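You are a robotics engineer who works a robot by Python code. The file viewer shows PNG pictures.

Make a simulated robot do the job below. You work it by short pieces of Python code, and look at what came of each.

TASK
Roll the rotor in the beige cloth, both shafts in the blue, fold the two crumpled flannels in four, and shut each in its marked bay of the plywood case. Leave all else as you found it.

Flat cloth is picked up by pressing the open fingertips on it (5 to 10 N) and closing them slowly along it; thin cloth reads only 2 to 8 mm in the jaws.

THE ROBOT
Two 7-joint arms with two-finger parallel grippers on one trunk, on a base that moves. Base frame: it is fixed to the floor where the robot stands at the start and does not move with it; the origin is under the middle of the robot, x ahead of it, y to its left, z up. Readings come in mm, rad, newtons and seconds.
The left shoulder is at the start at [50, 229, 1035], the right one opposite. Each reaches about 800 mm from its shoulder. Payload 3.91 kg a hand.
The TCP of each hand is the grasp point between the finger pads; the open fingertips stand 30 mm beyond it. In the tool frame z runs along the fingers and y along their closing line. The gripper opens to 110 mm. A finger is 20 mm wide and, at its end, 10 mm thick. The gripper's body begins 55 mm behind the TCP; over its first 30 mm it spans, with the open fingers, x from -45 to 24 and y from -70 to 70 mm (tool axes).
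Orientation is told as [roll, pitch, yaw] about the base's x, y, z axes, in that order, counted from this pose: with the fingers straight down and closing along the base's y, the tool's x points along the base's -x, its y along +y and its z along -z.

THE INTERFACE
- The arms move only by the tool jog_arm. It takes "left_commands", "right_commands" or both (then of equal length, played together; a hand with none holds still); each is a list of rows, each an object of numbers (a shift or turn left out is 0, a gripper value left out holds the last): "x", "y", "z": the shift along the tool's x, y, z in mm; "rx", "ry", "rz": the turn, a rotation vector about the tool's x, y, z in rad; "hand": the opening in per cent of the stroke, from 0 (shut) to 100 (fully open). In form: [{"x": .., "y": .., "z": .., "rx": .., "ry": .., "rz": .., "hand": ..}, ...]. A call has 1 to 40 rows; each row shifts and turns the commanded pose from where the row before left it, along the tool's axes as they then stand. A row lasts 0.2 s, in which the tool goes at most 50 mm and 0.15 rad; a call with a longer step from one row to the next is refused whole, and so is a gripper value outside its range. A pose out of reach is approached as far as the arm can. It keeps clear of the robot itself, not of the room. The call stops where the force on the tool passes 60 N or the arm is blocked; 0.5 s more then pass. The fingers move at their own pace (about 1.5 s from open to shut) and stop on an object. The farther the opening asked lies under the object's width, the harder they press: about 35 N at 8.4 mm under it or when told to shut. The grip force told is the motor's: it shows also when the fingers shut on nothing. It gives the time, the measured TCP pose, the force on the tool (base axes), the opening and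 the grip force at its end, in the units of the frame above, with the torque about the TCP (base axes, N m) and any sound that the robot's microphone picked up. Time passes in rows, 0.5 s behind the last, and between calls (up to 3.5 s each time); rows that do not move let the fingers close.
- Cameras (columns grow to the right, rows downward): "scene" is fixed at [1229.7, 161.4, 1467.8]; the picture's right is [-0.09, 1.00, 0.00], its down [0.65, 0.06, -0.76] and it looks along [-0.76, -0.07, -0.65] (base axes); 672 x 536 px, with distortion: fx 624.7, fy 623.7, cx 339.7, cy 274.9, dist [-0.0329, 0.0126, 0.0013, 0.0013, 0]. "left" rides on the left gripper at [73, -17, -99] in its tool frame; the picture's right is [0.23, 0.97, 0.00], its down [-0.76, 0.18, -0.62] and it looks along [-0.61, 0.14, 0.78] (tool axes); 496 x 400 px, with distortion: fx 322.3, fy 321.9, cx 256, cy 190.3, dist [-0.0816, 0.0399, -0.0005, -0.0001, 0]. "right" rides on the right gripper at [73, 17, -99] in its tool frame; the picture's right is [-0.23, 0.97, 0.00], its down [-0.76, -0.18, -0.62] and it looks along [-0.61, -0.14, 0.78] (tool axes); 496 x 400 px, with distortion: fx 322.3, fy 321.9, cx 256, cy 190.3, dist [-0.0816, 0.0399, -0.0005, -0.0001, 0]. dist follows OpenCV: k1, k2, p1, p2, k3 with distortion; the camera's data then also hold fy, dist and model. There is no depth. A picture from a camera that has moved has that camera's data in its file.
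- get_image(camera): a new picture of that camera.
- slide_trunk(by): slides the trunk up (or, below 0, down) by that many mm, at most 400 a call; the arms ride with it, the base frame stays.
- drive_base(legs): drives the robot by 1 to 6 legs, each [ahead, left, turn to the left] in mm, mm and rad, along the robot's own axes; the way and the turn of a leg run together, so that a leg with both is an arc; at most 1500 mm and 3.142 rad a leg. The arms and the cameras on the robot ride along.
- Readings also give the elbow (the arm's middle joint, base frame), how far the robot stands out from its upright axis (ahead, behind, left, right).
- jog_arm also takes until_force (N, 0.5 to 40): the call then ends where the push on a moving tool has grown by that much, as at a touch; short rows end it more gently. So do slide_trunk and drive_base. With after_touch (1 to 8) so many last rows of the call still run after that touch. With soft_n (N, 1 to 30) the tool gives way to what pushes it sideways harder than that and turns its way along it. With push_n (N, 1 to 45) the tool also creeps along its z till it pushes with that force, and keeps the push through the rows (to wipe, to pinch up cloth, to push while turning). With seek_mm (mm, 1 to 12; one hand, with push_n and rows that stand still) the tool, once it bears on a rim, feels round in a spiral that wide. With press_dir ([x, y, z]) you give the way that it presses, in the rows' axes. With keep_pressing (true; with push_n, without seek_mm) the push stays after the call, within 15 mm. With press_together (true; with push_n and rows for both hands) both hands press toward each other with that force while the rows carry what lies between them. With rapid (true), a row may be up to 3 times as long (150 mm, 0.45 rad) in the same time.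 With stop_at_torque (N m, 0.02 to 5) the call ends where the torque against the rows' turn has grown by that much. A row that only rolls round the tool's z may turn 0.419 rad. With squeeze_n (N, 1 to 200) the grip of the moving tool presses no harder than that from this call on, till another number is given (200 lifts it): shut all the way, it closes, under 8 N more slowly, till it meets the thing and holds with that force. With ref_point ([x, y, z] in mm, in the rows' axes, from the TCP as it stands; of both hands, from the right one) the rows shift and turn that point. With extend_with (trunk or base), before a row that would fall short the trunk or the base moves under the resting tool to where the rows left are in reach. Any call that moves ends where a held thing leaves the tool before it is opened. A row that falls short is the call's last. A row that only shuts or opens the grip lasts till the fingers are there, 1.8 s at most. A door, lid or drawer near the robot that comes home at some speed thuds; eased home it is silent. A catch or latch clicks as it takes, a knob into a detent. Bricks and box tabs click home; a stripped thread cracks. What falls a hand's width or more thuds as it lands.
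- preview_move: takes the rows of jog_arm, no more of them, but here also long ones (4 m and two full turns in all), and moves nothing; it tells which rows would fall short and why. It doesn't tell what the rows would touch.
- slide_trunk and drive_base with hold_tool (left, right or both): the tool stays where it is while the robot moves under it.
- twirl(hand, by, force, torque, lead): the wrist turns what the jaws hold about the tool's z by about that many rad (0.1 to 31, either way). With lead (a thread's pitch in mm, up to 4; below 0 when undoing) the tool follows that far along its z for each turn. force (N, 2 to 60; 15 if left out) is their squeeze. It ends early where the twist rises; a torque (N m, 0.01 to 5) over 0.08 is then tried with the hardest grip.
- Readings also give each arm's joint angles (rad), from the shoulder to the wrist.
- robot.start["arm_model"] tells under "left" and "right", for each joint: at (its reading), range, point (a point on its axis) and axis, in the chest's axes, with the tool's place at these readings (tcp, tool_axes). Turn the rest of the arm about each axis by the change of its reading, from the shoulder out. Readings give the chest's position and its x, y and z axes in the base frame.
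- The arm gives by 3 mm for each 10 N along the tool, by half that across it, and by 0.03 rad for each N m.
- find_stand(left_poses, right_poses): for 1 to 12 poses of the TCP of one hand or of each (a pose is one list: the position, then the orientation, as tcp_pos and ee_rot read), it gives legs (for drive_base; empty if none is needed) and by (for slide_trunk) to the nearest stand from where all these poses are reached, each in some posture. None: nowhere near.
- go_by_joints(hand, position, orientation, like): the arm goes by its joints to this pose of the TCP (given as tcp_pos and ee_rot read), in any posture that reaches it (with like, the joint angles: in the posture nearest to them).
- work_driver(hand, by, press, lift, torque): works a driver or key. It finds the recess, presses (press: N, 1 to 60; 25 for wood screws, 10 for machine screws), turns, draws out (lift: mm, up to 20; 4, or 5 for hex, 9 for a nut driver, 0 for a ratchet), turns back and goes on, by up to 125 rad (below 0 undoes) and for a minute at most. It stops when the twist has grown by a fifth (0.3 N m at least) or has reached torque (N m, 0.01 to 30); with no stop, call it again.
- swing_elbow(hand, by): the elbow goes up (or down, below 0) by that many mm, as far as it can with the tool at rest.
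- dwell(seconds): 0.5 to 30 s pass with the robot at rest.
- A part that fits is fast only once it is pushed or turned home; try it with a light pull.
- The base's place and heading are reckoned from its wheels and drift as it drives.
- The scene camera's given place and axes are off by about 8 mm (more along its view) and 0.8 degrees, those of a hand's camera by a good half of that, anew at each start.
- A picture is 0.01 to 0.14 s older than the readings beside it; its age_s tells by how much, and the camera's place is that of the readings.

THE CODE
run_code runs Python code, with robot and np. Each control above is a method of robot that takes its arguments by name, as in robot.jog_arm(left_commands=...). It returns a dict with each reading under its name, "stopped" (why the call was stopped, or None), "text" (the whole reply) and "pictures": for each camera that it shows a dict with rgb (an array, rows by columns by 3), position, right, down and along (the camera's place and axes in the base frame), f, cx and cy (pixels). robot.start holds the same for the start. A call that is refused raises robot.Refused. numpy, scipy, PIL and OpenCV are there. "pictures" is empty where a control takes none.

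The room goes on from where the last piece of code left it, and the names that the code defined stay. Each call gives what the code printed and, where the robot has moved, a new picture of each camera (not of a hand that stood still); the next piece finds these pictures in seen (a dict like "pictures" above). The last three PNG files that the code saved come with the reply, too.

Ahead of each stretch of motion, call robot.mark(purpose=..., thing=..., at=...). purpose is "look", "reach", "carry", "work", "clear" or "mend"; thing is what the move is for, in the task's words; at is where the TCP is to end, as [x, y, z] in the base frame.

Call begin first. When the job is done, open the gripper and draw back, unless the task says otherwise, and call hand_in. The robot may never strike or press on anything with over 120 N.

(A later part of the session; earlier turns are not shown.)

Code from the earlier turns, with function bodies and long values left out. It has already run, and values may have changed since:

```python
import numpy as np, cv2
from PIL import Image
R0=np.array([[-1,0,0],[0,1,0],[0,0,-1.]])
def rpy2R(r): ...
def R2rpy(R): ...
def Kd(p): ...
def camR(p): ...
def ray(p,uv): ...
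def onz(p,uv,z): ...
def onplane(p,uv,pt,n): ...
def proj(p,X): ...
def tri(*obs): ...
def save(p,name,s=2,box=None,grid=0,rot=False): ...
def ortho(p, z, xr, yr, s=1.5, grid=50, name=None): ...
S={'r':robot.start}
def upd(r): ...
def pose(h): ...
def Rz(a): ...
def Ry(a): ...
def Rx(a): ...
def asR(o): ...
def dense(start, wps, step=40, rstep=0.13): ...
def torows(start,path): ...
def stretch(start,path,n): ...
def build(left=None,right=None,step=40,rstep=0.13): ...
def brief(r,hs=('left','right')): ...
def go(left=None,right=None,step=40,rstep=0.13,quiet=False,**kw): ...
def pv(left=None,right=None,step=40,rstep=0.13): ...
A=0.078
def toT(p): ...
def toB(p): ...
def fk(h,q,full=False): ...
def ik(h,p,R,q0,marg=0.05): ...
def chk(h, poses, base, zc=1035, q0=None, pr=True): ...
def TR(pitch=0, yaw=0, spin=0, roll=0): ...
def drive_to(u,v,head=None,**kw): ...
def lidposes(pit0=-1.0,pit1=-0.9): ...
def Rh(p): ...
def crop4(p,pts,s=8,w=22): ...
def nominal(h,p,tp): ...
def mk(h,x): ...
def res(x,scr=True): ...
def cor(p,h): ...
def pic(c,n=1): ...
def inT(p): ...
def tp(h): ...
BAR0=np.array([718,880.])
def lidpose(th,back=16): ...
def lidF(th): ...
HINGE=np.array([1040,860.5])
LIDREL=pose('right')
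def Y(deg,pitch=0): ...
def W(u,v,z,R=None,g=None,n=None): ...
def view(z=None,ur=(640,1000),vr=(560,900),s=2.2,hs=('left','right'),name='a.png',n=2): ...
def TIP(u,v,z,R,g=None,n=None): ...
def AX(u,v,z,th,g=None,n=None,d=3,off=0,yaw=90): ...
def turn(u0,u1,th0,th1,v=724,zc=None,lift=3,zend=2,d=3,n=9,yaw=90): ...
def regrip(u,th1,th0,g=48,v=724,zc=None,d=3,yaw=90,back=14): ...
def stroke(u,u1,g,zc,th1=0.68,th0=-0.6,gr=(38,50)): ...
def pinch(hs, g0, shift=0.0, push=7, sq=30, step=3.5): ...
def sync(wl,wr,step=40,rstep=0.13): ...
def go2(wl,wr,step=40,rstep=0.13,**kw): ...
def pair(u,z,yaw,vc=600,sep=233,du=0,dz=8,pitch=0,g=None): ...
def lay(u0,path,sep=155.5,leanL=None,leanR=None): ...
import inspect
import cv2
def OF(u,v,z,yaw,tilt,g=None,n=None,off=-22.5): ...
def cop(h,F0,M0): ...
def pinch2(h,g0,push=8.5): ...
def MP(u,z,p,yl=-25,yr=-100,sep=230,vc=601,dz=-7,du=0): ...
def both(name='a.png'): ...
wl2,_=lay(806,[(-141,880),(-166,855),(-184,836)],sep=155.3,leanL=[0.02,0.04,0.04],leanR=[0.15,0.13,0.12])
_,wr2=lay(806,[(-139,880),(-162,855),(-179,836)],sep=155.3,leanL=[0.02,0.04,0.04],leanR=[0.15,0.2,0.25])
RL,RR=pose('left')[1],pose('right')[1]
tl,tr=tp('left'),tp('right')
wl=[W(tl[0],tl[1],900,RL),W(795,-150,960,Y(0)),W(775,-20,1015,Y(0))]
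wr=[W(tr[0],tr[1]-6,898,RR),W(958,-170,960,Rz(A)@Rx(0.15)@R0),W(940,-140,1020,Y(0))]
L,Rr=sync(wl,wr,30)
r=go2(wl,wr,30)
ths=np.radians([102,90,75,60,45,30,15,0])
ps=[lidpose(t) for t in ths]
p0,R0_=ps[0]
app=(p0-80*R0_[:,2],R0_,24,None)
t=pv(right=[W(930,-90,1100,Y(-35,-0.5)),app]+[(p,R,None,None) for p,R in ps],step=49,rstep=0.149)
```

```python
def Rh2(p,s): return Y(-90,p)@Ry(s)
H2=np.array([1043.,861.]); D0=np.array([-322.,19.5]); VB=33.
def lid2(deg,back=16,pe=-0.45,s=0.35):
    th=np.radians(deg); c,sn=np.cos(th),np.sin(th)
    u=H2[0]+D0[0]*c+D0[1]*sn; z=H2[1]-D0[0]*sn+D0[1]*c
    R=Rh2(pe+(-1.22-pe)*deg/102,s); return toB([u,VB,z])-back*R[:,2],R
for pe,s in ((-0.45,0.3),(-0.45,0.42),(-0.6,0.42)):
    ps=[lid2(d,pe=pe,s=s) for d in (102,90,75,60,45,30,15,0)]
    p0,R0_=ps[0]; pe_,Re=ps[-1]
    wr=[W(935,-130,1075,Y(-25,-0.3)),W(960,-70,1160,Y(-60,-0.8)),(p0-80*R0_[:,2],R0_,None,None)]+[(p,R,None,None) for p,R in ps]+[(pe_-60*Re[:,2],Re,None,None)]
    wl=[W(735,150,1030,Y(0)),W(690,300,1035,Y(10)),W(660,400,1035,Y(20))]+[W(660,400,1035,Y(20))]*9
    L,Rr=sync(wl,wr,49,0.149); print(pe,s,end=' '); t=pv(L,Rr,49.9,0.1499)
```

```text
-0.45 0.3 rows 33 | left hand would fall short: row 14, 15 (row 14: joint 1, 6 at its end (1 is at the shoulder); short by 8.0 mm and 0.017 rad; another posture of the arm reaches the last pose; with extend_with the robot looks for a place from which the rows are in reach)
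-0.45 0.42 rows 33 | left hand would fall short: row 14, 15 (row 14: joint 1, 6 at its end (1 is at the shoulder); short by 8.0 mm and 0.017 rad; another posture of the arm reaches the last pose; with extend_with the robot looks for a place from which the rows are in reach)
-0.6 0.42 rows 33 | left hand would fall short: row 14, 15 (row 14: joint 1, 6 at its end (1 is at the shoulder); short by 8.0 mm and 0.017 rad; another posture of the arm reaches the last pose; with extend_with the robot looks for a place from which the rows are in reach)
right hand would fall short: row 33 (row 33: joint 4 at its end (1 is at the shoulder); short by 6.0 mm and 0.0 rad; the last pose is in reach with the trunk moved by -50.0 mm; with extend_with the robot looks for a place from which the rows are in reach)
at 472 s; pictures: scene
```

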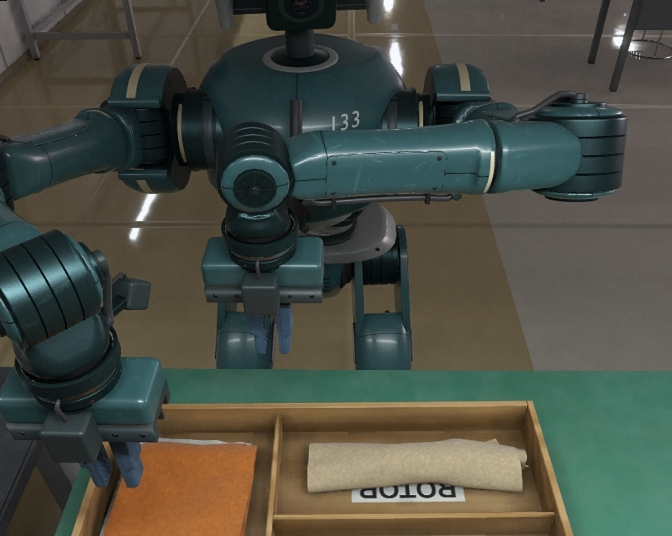

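```python
K=dict(pe=-0.55,s=0.3)
ps=[lid2(d,**K) for d in (102,90,75,60,45,30,15,0)]
p0,R0_=ps[0]; pe_,Re=ps[-1]
wr=[W(935,-130,1075,Y(-25,-0.3),17),W(960,-70,1160,Y(-60,-0.8),17),(p0-90*R0_[:,2],R0_,17,None)]
wl=[W(755,150,1020,Y(0),25),W(740,310,1010,Y(10),40),W(725,430,990,Y(20),50)]
L,Rr=sync(wl+[wl[-1]]*9,wr+[(p,R,None,None) for p,R in ps]+[(pe_-50*Re[:,2],Re,None,None)],49,0.149); t=pv(L,Rr,49.9,0.1499)
if 'every row is in reach' in t['text']:
    robot.mark(purpose='reach',thing='lid handle of the plywood case',at=list(map(float,p0)))
    r=go2(wl,wr,45,0.14)
    RH1=inT(pic('right',4)); save(RH1,'r.png',2)
    print([np.round(proj(RH1,toT(lid2(102,0,**K)[0])+np.array([0,dv,0])),0) for dv in (-40,0,40)])
```

```text
rows 33 | every row is in reach
sep [232, 265, 300, 337, 357, 378, 399, 420, 442, 464, 484, 505, 527, 548, 570]
t 475.2 stopped: None base [378.9, 22.7, 0.079] chest [379.3, 21.1, 1061.4]
  left [686.8, 485.1, 988.5] [-0.003, 0.005, 0.427] F [0.1, 0.1, -0.2] M [-0.01, 0.01, 0.01] gap 55.1 0.1 elb [417.0, 564.0, 1074.1] q [1.953, 1.529, -1.574, 1.93, -1.41, 1.92, -2.363]
  right [1029.9, 82.9, 1206.2] [1.232, 0.103, -1.206] F [0.4, -0.7, -0.1] M [0.06, -0.03, 0.12] gap 19.4 0.0 elb [731.0, -242.1, 1182.9] q [1.976, 0.262, -1.504, 1.276, -2.143, 0.956, -0.525]
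  >> left joints allow a turn about the tool's z of: [0.524, -5.236]
  >> right joints allow a turn about the tool's z of: [4.014, -2.618]
[array([260., 155.]), array([247.,  96.]), array([232.,  31.])]
at 475 s; pictures: scene, right, left, r.png
```

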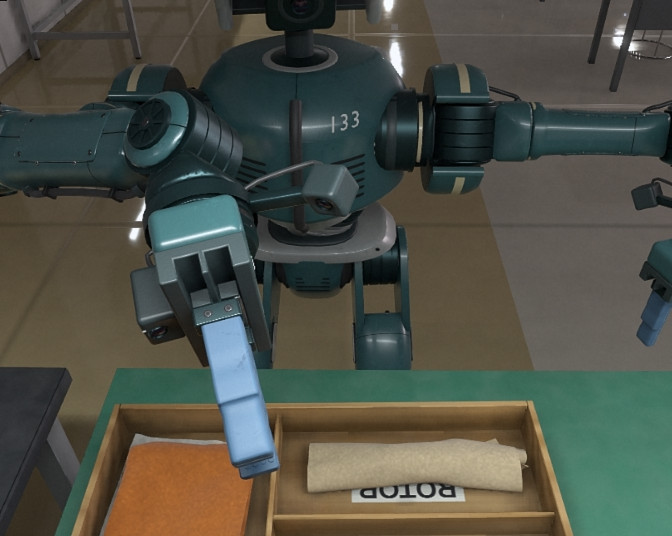

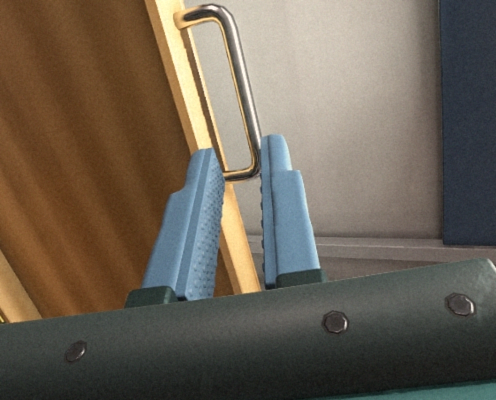

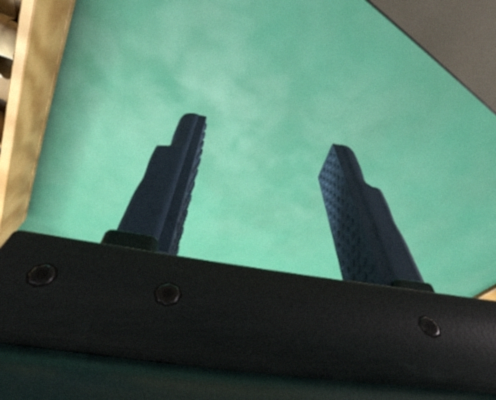

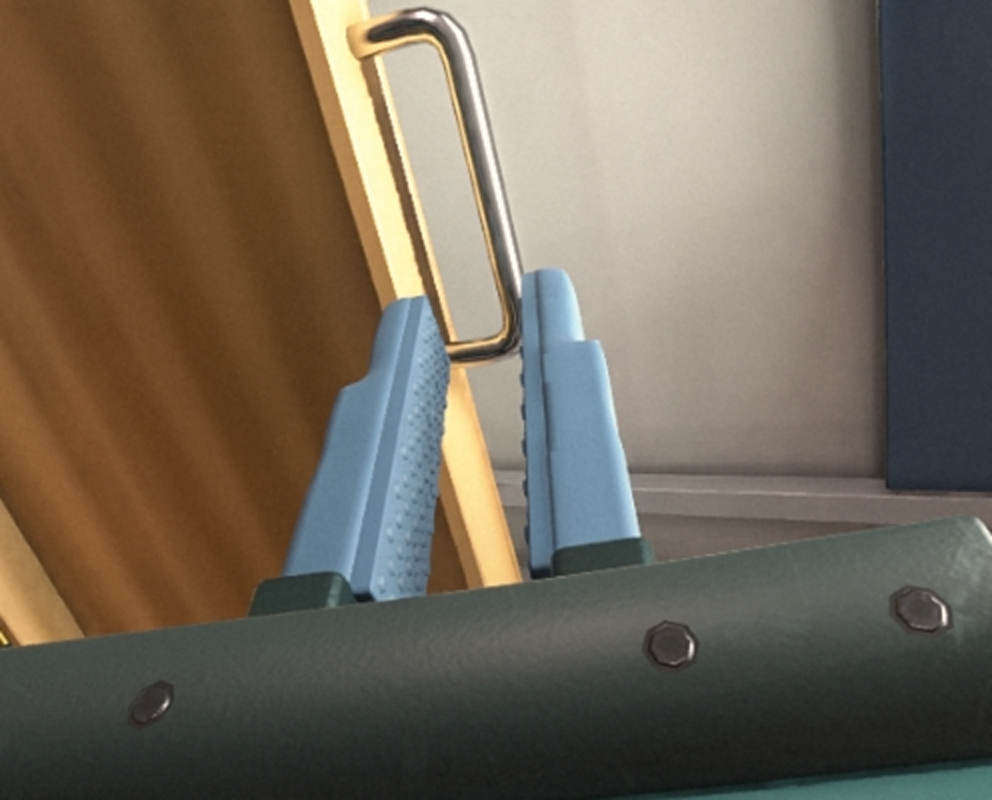

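```python
r=go(right=[(p0-42*R0_[:,2]-1.5*R0_[:,1],R0_,17,3)],quiet=True)
RH2=inT(pic('right',4))
def over(p,name):
    im=np.asarray(p['rgb']).astype(np.uint8).copy(); im=cv2.resize(im,None,fx=3,fy=3,interpolation=cv2.INTER_CUBIC)
    c=toT(lid2(102,0,**K)[0])
    for dv in range(-50,51,10):
        q=proj(p,c+np.array([0,dv,0])); cv2.circle(im,(int((q[0]+.5)*3),int((q[1]+.5)*3)),3,(255,0,0),-1)
    return im[:750,450:1050]
Image.fromarray(np.hstack([over(RH1,''),over(RH2,'')])).save('a.png'); print(tp('right'),toT(lid2(102,0,**K)[0]))
```

```text
[1076.21    15.889 1190.1  ] [1129.021   33.    1171.909]
at 476 s; pictures: scene, right, a.png
```

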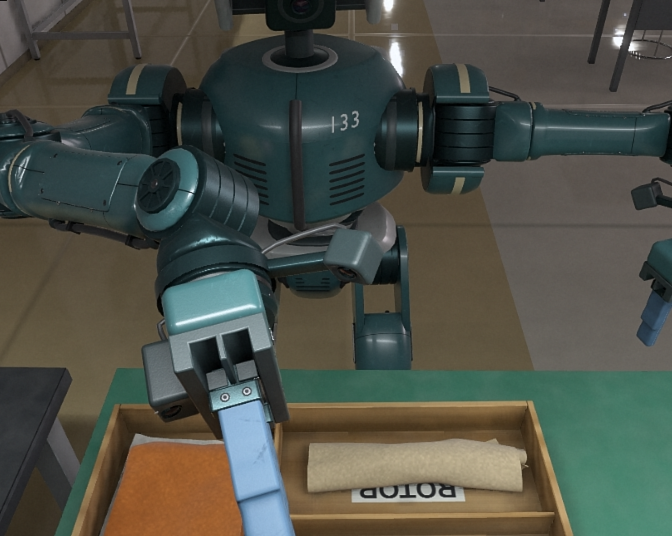

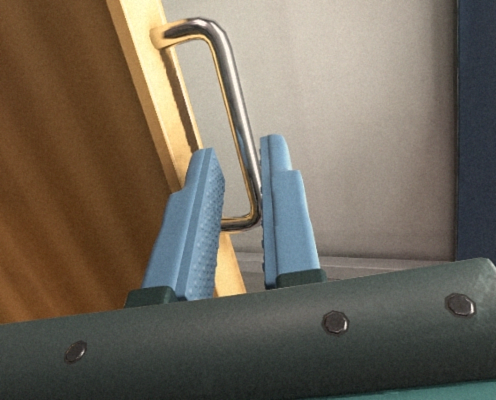

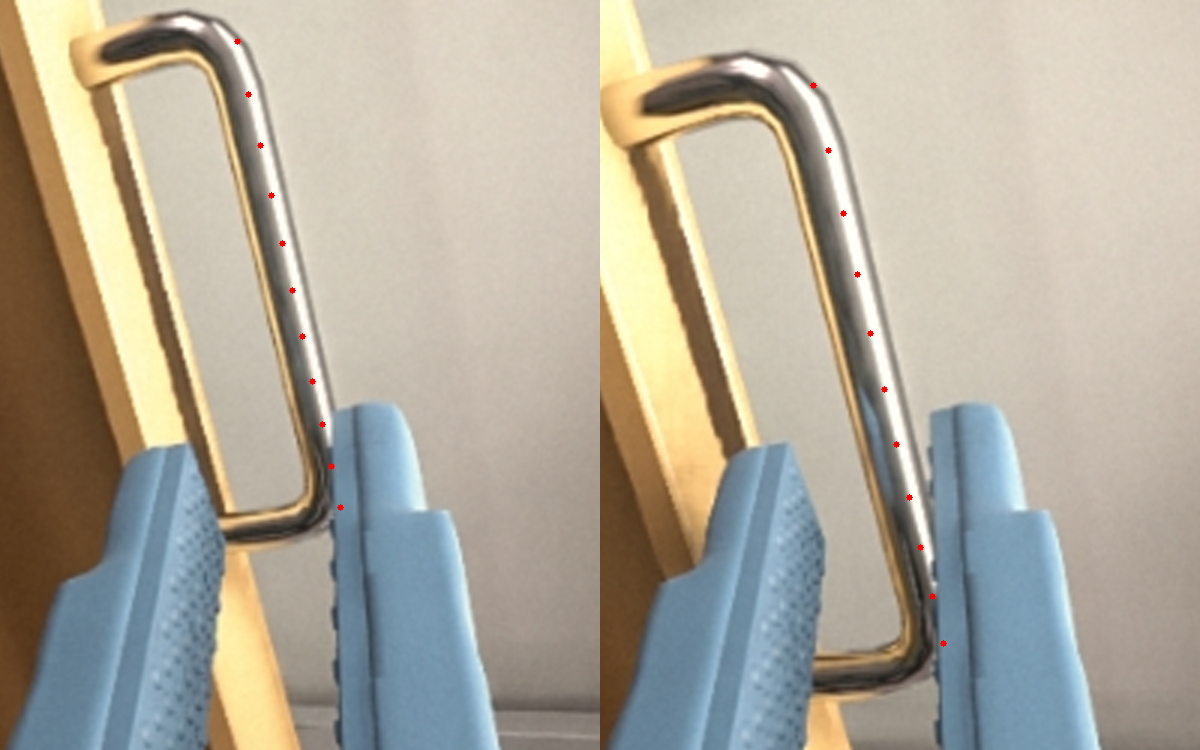

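```python
def lid3(deg,back=14):
    p,R=lid2(deg,back,**K); return p+toB([-0.7,-1,-2.0])*deg/102,R
pg,Rg=lid3(102)
r=go(right=[(pg,Rg,17,4)],quiet=True,until_force=5); print(r['stopped'],tp('right'),toT(pg),r['right_ft_force'])
if r['stopped'] is None:
    FL0=np.array(r['right_ft_force'])
    r=upd(robot.jog_arm(right_commands=[{'hand':0},{},{}],squeeze_n=16)); print(r['right_finger_gap'],r['right_gripper_force'],tp('right'),toT(np.array(r['right_ft_force'])))
save(pic('right',2),'r.png',2)
```

```text
None [1115.862   27.836 1174.   ] [1115.761   27.863 1174.505] [0.6, -0.5, -0.2]
9.9 20.7 [1116.161   27.812 1176.5  ] [1.918 0.151 3.5  ]
at 480 s; pictures: scene, right, r.png
```

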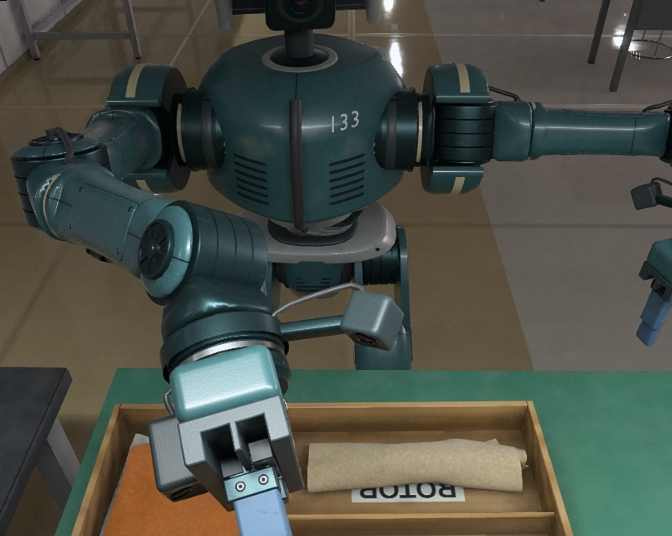

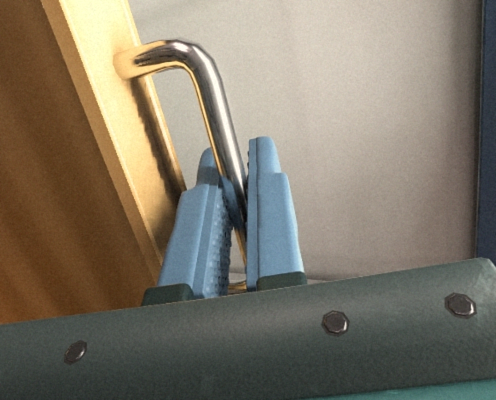

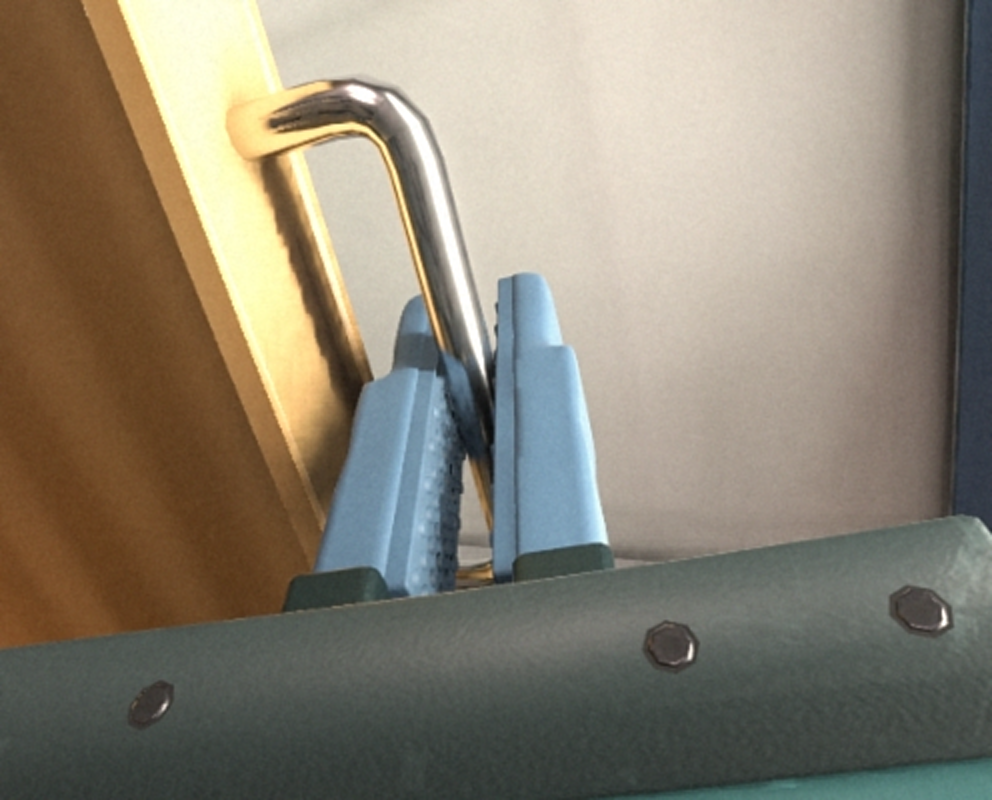

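```python
def lF(deg):
    F=toT(np.array(S['r']['right_ft_force'])); p=toT(lid2(deg,0,**K)[0]); e=np.array([p[0],p[2]])-H2; e/=np.linalg.norm(e)
    print('deg',deg,'radial(out)',round(F[0]*e[0]+F[2]*e[1],1),'tang(open)',round(F[0]*e[1]-F[2]*e[0],1),'v',round(F[1],1),'err',(tp('right')-toT(lid2(deg,14,**K)[0])).round(1),'gap',S['r']['right_finger_gap'],S['r']['stopped'])
def arc(degs,off=np.zeros(3),**kw):
    w=[]
    for d in degs:
        p,R=lid2(d,14,**K); w.append((p+toB(off),R,None,1))
    return go(right=w,quiet=True,**kw)
robot.mark(purpose='work',thing='lid of the plywood case',at=list(map(float,lid2(0,14,**K)[0])))
r=arc([100,97,93,88,83,78,73,68,63,59,56],off=np.array([0,-1,2.5])); lF(56)
print([l for l in r['text'].split('\n') if 'sound' in l.lower()])
save(pic('right',2),'r.png',2)
```

```text
deg 56 radial(out) -9.7 tang(open) -0.5 v -5.5 err [ 2.6 -3.6 -4.4] gap 9.9 None
[]
at 483 s; pictures: scene, right, r.png
```

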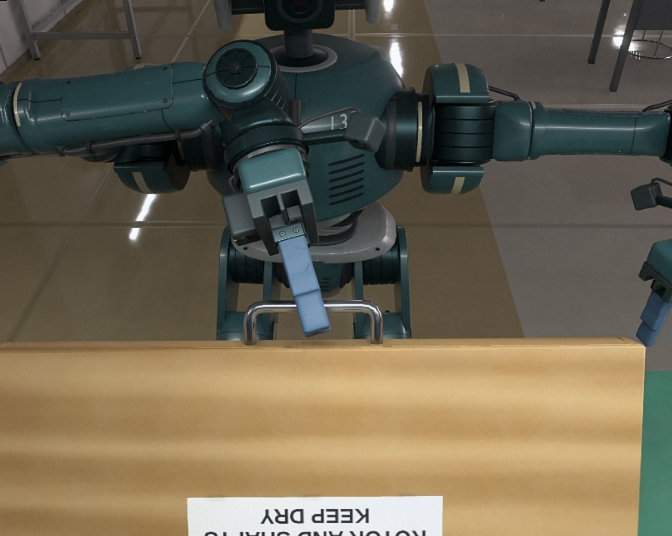

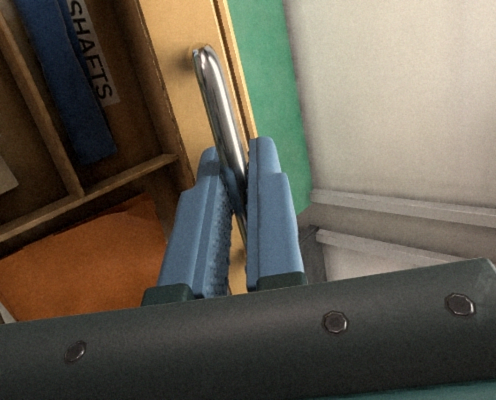

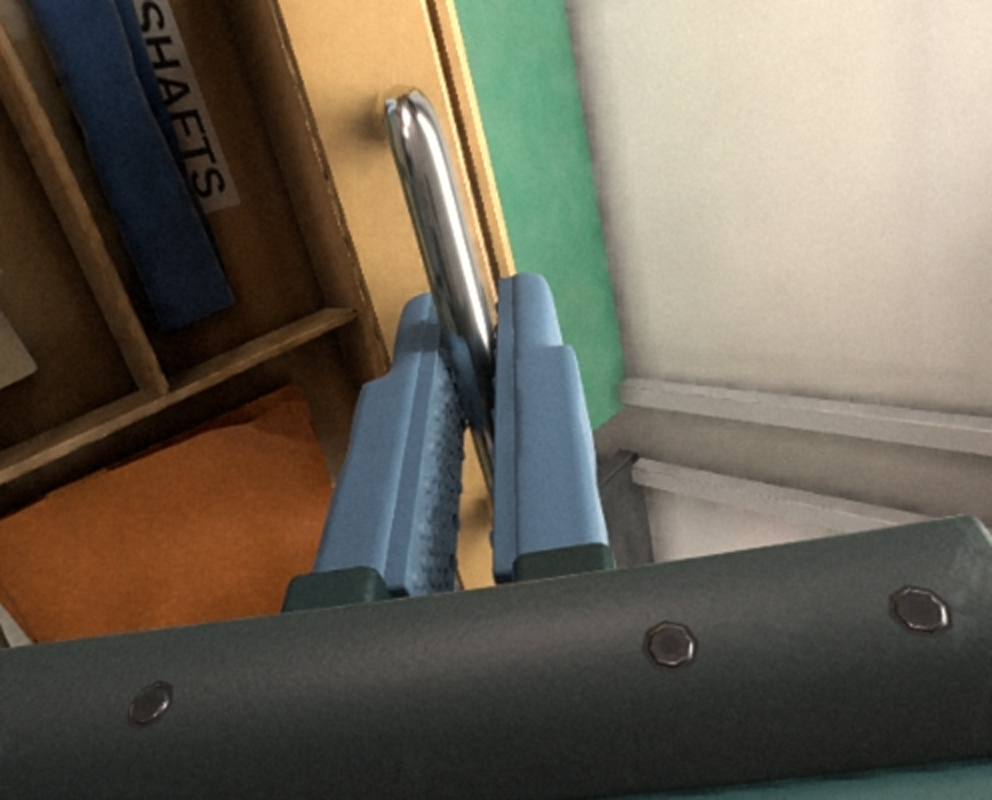

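```python
print(pose('right')[0],S['r']['right_tcp_pos'])
# relative rows from the commanded pose: nominal arc plus a change of offset
def rel(d0,degs,doff,**kw):
    from scipy.spatial.transform import Rotation as Ro
    pa,Ra=lid2(d0,14,**K); rows=[]; Rm=pose('right')[1]@Ra.T
    for i,d in enumerate(degs):
        pb,Rb=lid2(d,14,**K); dp=pb-pa+(toB(doff) if i==0 else 0)
        t=Ra.T@dp; w=Ro.from_matrix(Ra.T@Rb).as_rotvec()
        rows.append(dict(x=float(t[0]),y=float(t[1]),z=float(t[2]),rx=float(w[0]),ry=float(w[1]),rz=float(w[2]))); pa,Ra=pb,Rb
    return upd(robot.jog_arm(right_commands=rows,**kw))
r=rel(56,[54,50,45,40,36,32,30],np.array([3.2,-3.5,-4.8])); lF(30)
```

```text
[ 866.5   93.1 1142.6] [866.5, 93.1, 1142.6]
deg 30 radial(out) -1.7 tang(open) -1.1 v -3.9 err [ 1.9 -5.5 -4.7] gap 9.9 None
at 484 s; pictures: scene, right
```

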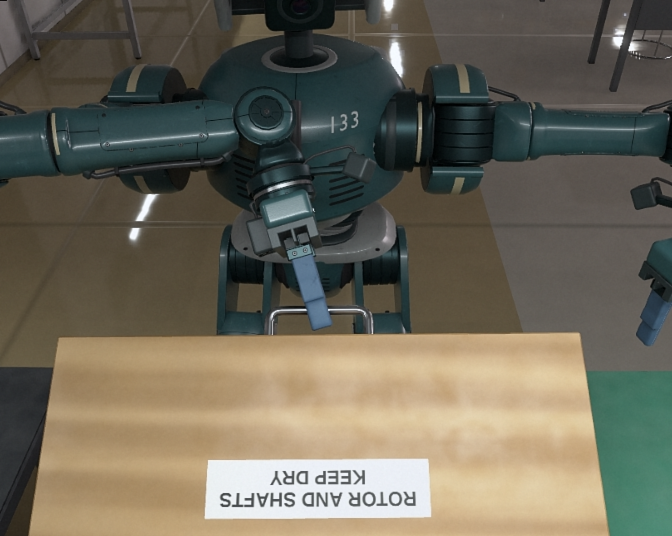

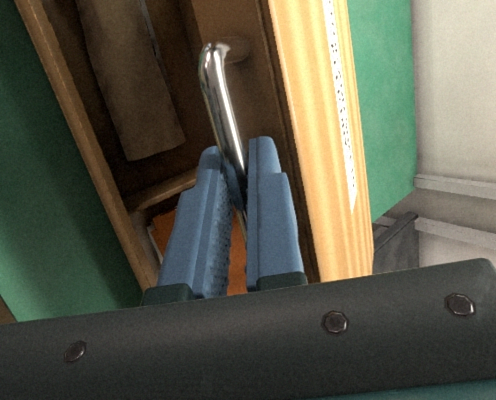

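```python
r=rel(30,[28,24,20,16,12,9,6.5,4.5],np.array([0,-3.5,0.])); lF(4.5)
save(pic('right',2),'r.png',2)
```

```text
deg 4.5 radial(out) -5.3 tang(open) -2.4 v 3.3 err [ 3.2 -6.8 -4.6] gap 9.9 None
at 486 s; pictures: scene, right, r.png
```

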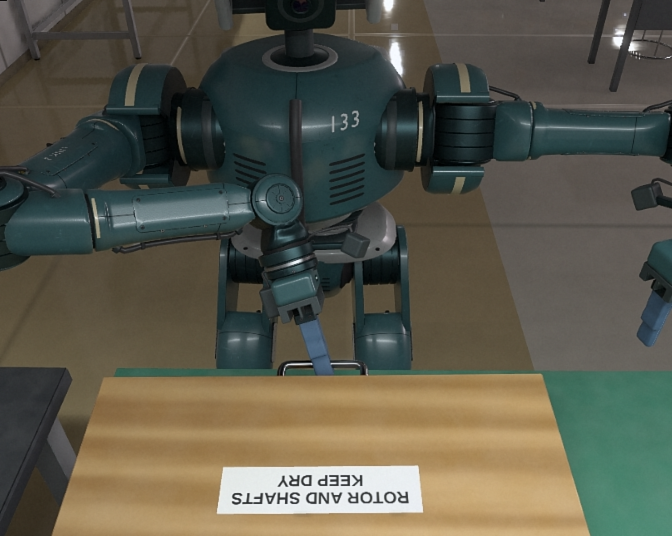

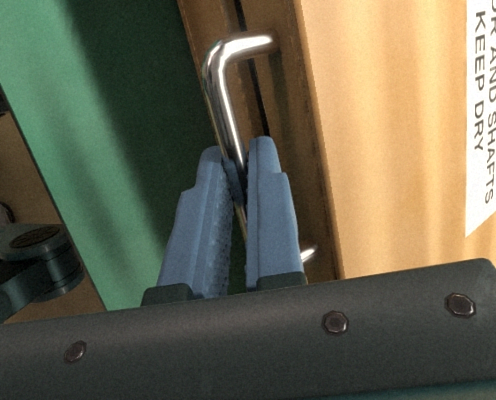

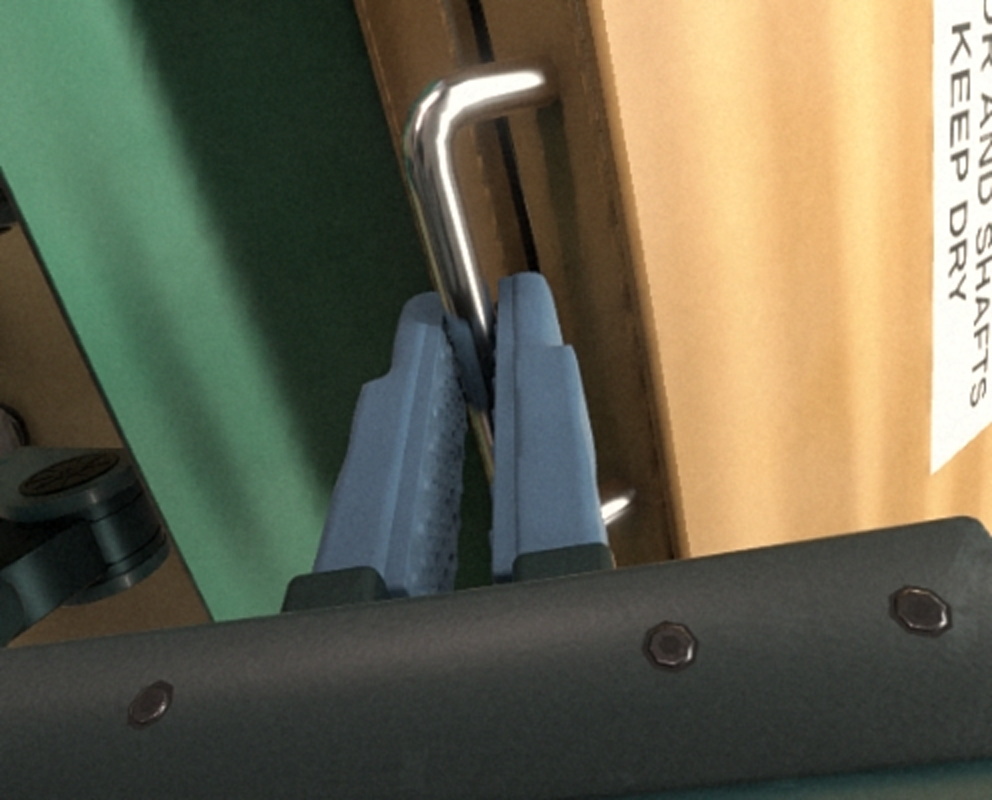

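```python
R=pose('right')[1]
def row(d): t=R.T@toB(d); return dict(x=float(t[0]),y=float(t[1]),z=float(t[2]))
r=upd(robot.jog_arm(right_commands=[row([1.5,1.5,-3])]+[row([-0.25,0,-3])]*8,until_force=6)); print(r['stopped']); lF(0); print(tp('right'),toT(np.array(r['right_ft_force'])))
print([l for l in r['text'].split('\n') if 'sound' in l.lower() or 'click' in l.lower() or 'thud' in l.lower()])
save(pic('right',3),'r.png',2)
```

```text
stopped in row 9 (right hand): the force on the tool changed by as much as was asked; the commanded pose now lies on the row's line, as far along as the tool got
deg 0 radial(out) 0.0 tang(open) -0.8 v -3.8 err [ 3.8 -6.4  2. ] gap 9.9 stopped in row 9 (right hand): the force on the tool changed by as much as was asked; the commanded pose now lies on the row's line, as far along as the tool got
[717.831  22.434 893.9  ] [-0.097 -3.804 -0.8  ]
[]
at 489 s; pictures: scene, right, r.png
```

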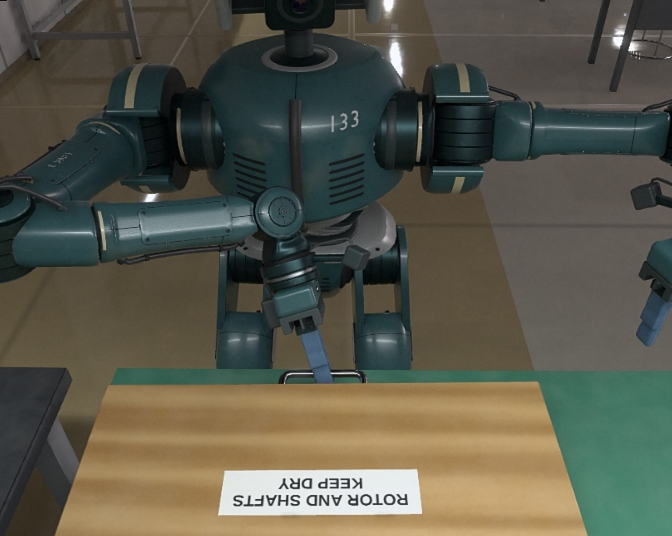

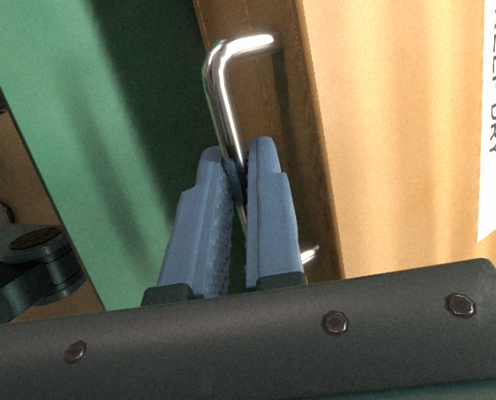

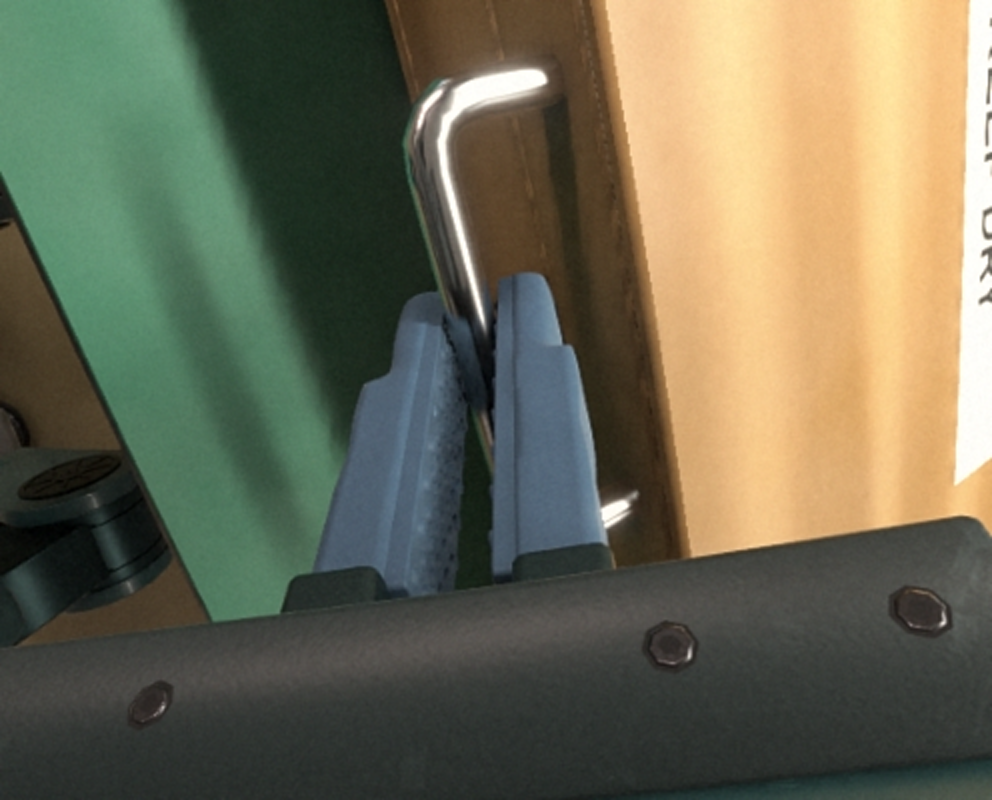

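```python
P,R=pose('right')
robot.mark(purpose='clear',thing='lid handle of the plywood case',at=list(map(float,toB([660,-120,1000]))))
r=upd(robot.jog_arm(right_commands=[{'hand':16},{}])); print(r['stopped'],r['right_finger_gap'],toT(np.array(r['right_ft_force'])),tp('right'))
print([l for l in r['text'].split('\n') if 'sound' in l.lower() or 'click' in l.lower() or 'thud' in l.lower()])
P,R=pose('right')
wr=[(P-40*R[:,2],R,16,2),W(668,-40,965,Y(-80,-0.5)@Ry(0.25),35),W(665,-110,1000,Y(-65,-0.45)@Ry(0.2),55)]
t=pv(right=wr)
```

```text
None 17.7 [ 0.575 -0.346 -0.1  ] [717.909  23.431 893.9  ]
[]
rows 7 | right hand would fall short: row 6, 7 (row 6: joint 4 at its end (1 is at the shoulder); short by 27.0 mm and 0.087 rad; the last pose is in reach with the trunk moved by -50.0 mm; with extend_with the robot looks for a place from which the rows are in reach)
at 489 s; pictures: scene, right
```

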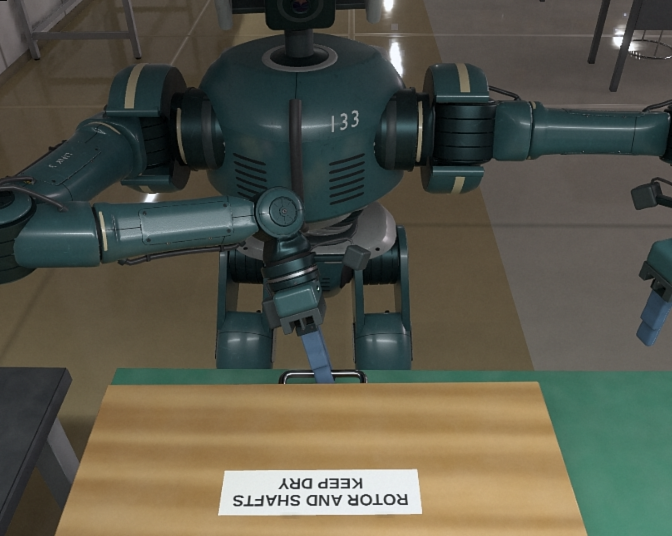

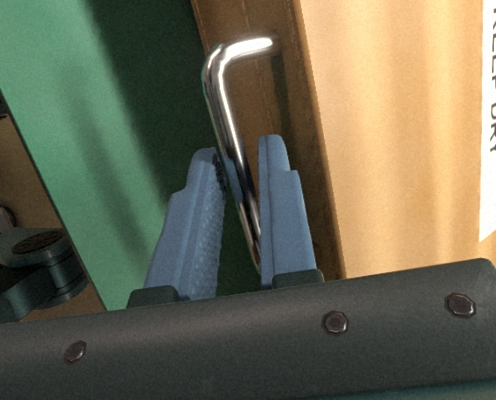

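```python
save(pic('right',6),'r.png',5,box=(170,0,340,150))
wr=[(P-40*R[:,2],R,16,2),W(688,-5,970,Y(-88,-0.42)@Ry(0.2),40),W(690,-30,1020,Y(-82,-0.3)@Ry(0.1),65)]
t=pv(right=wr)
if 'every row is in reach' in t['text']:
    r=go(right=wr)
    save(pic('scene',3),'s.png',2); both()
```

```text
rows 6 | every row is in reach
t 491.2 stopped: None base [378.9, 22.7, 0.079] chest [379.4, 21.0, 1062.3]
  right [691.5, 23.2, 1020.4] [0.291, 0.059, -1.325] F [0.6, 0.1, -0.3] M [0.01, 0.07, 0.01] gap 71.7 0.0 elb [728.0, -286.0, 1167.0] q [1.923, 0.408, -1.354, 2.196, -1.395, 1.628, 0.096]
  >> right joints allow a turn about the tool's z of: [2.967, -3.142]
at 491 s; pictures: scene, right, r.png, s.png, a.png
```

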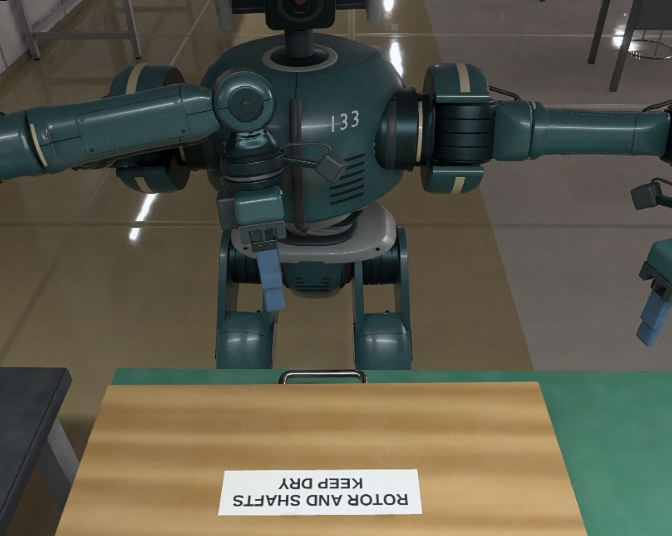

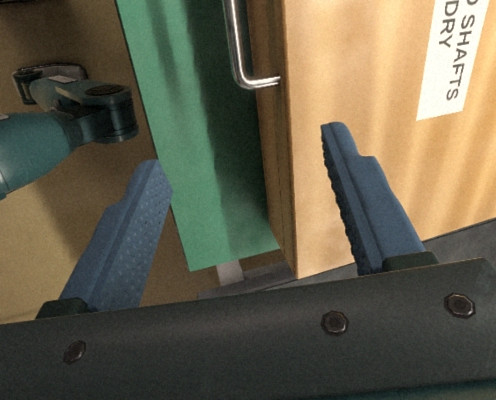

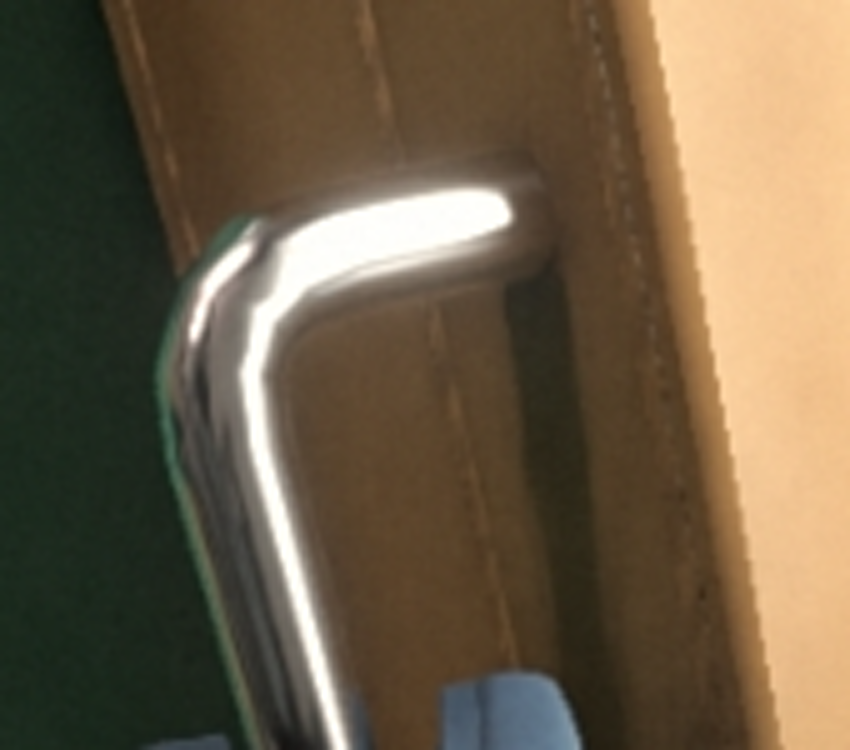

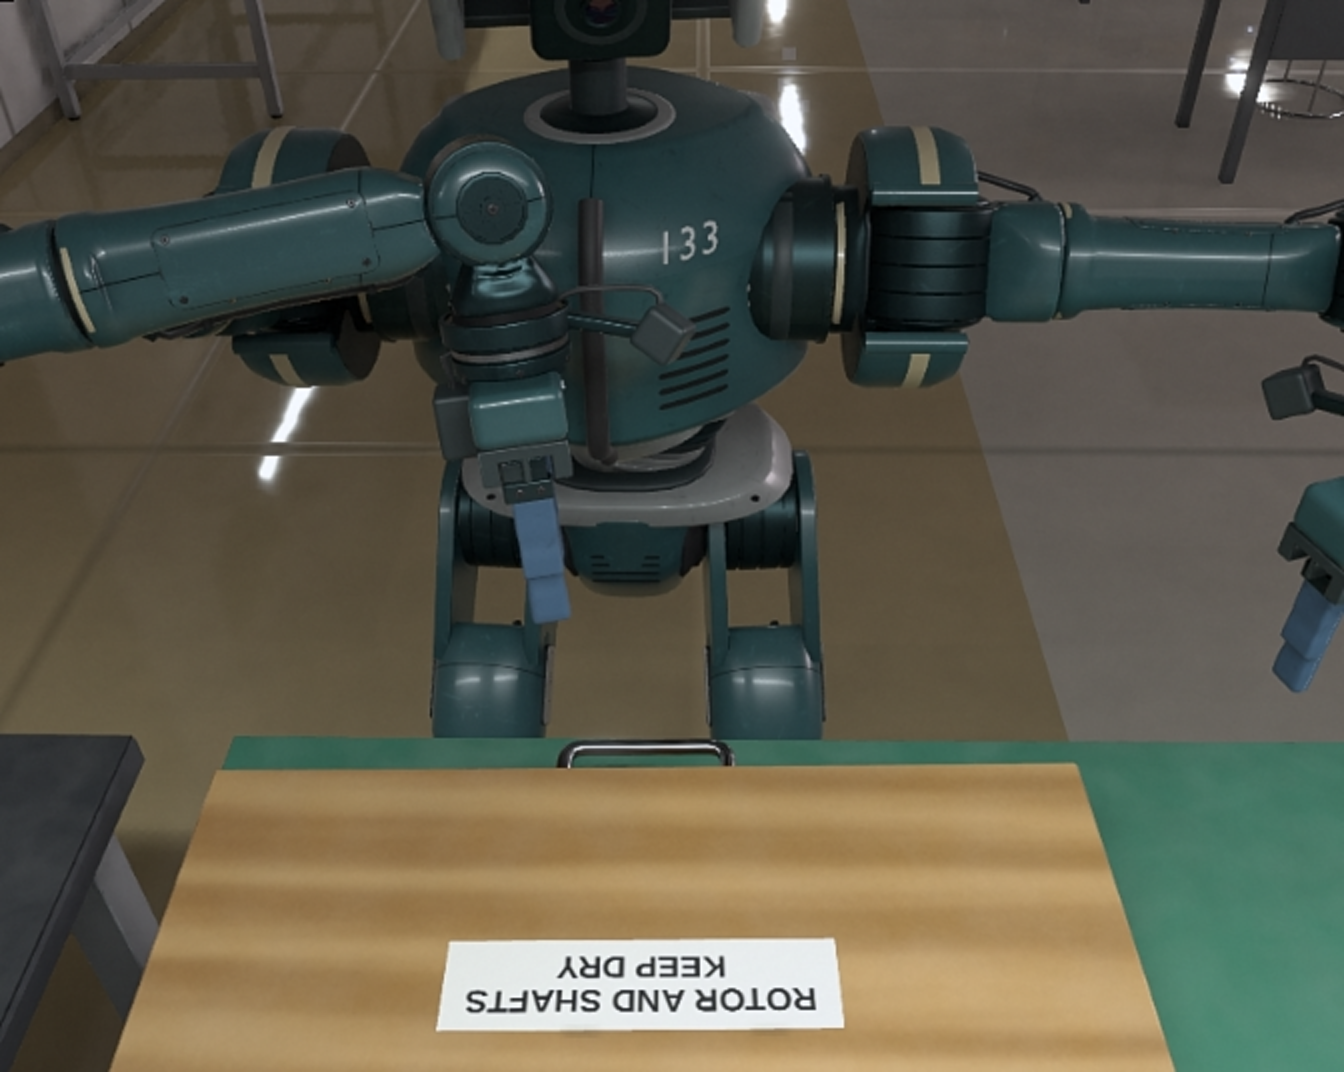

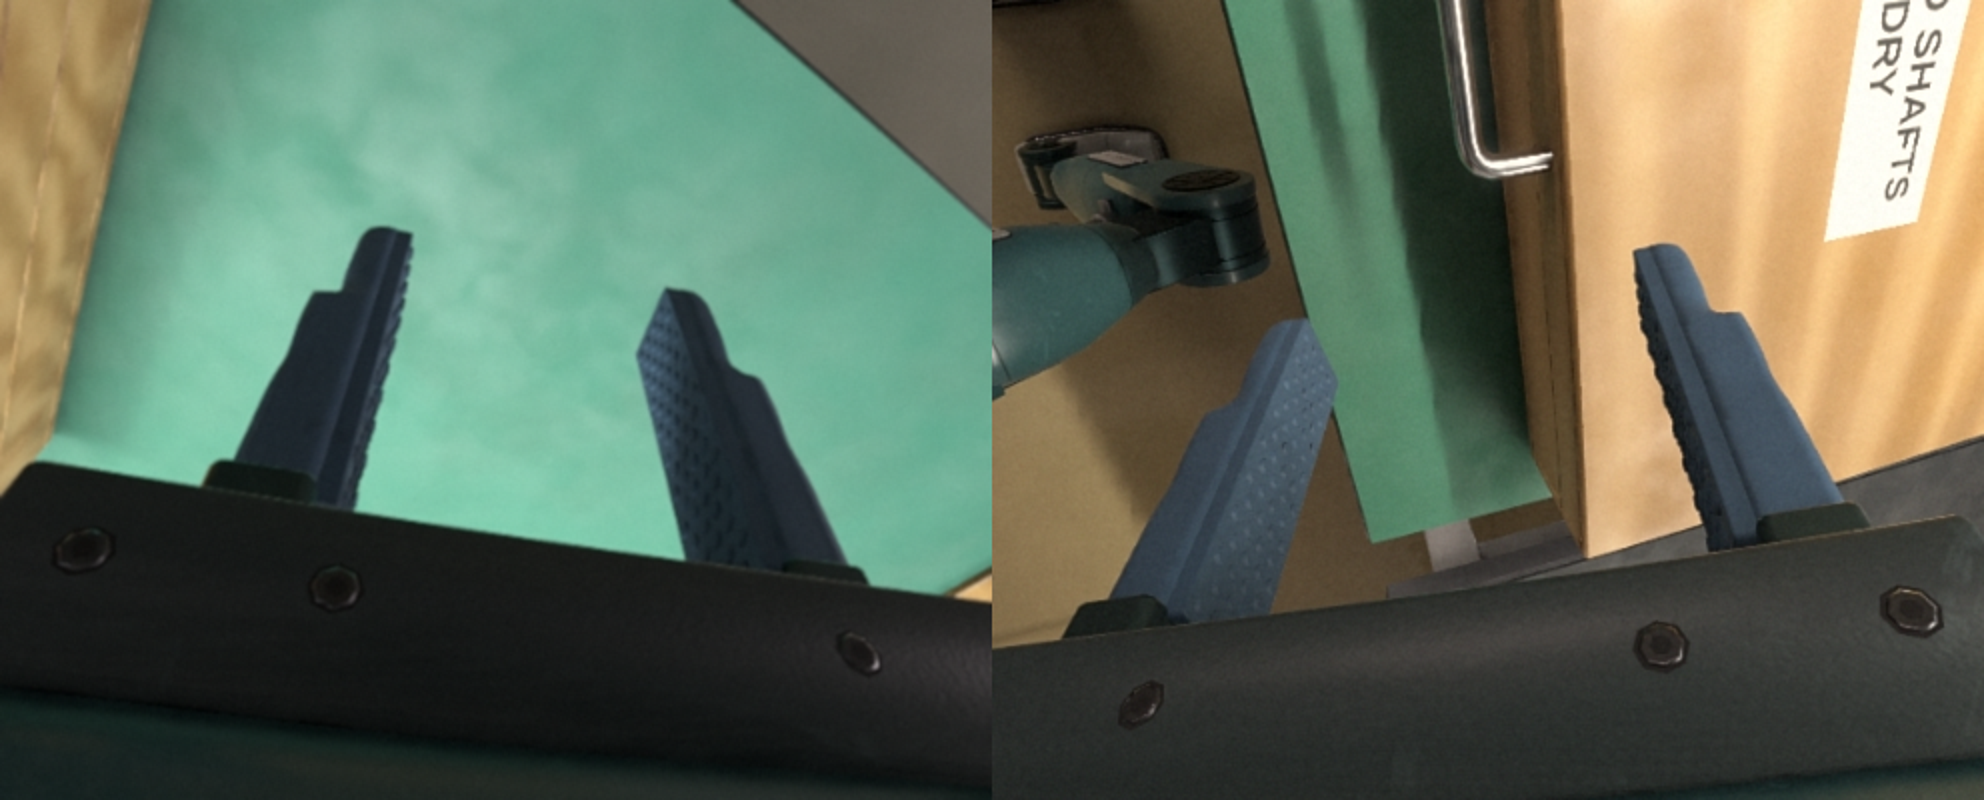

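```python
s0=np.asarray(robot.start['pictures']['scene']['rgb']).astype(np.uint8); s1=np.asarray(pic('scene',3)['rgb']).astype(np.uint8)
Image.fromarray(np.vstack([s0[350:],s1[350:]])).resize((1344,744),Image.BICUBIC).save('a.png')
r=S['r']; print(tp('left'),tp('right'),r['left_finger_gap'],r['right_finger_gap'])
```

```text
[722.603 430.001 988.6  ] [ 691.205  -30.753 1020.4  ] 55.1 71.7
at 491 s; pictures: a.png
```

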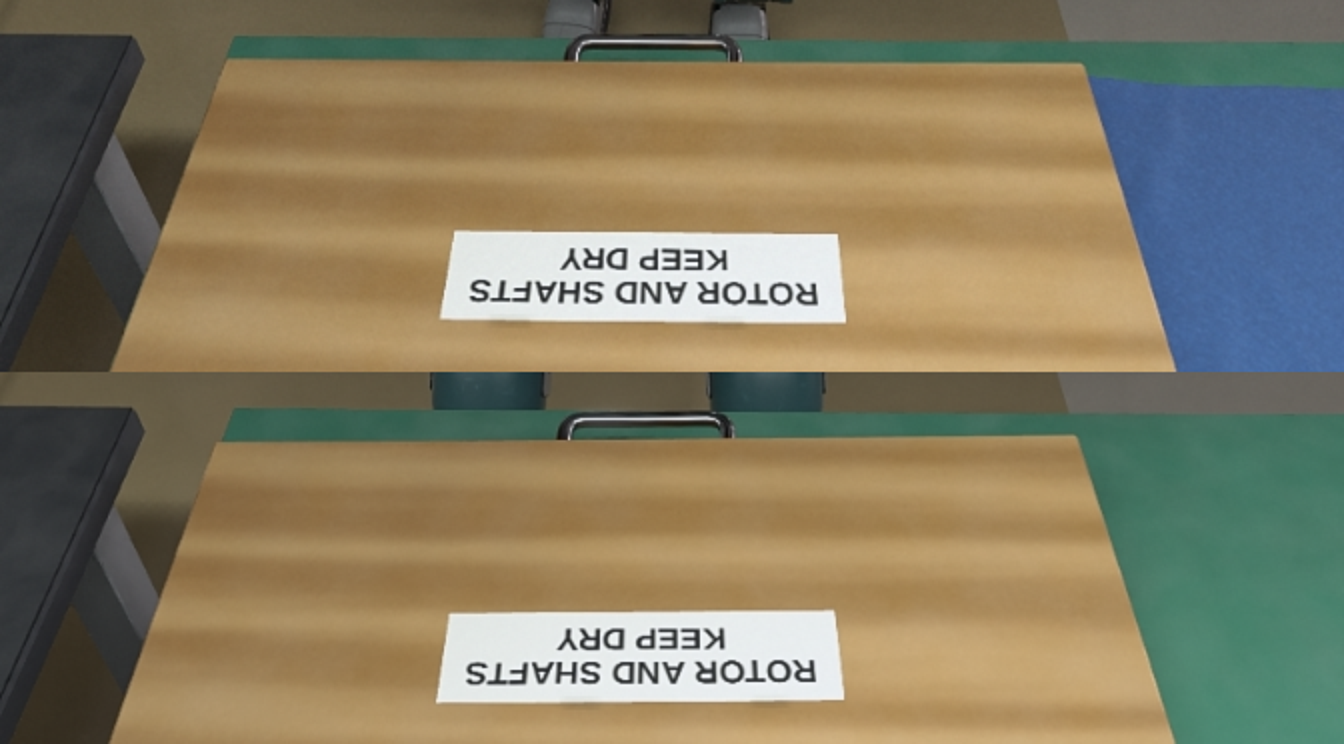

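Request:
hand_in()

```text
Handed in.
```

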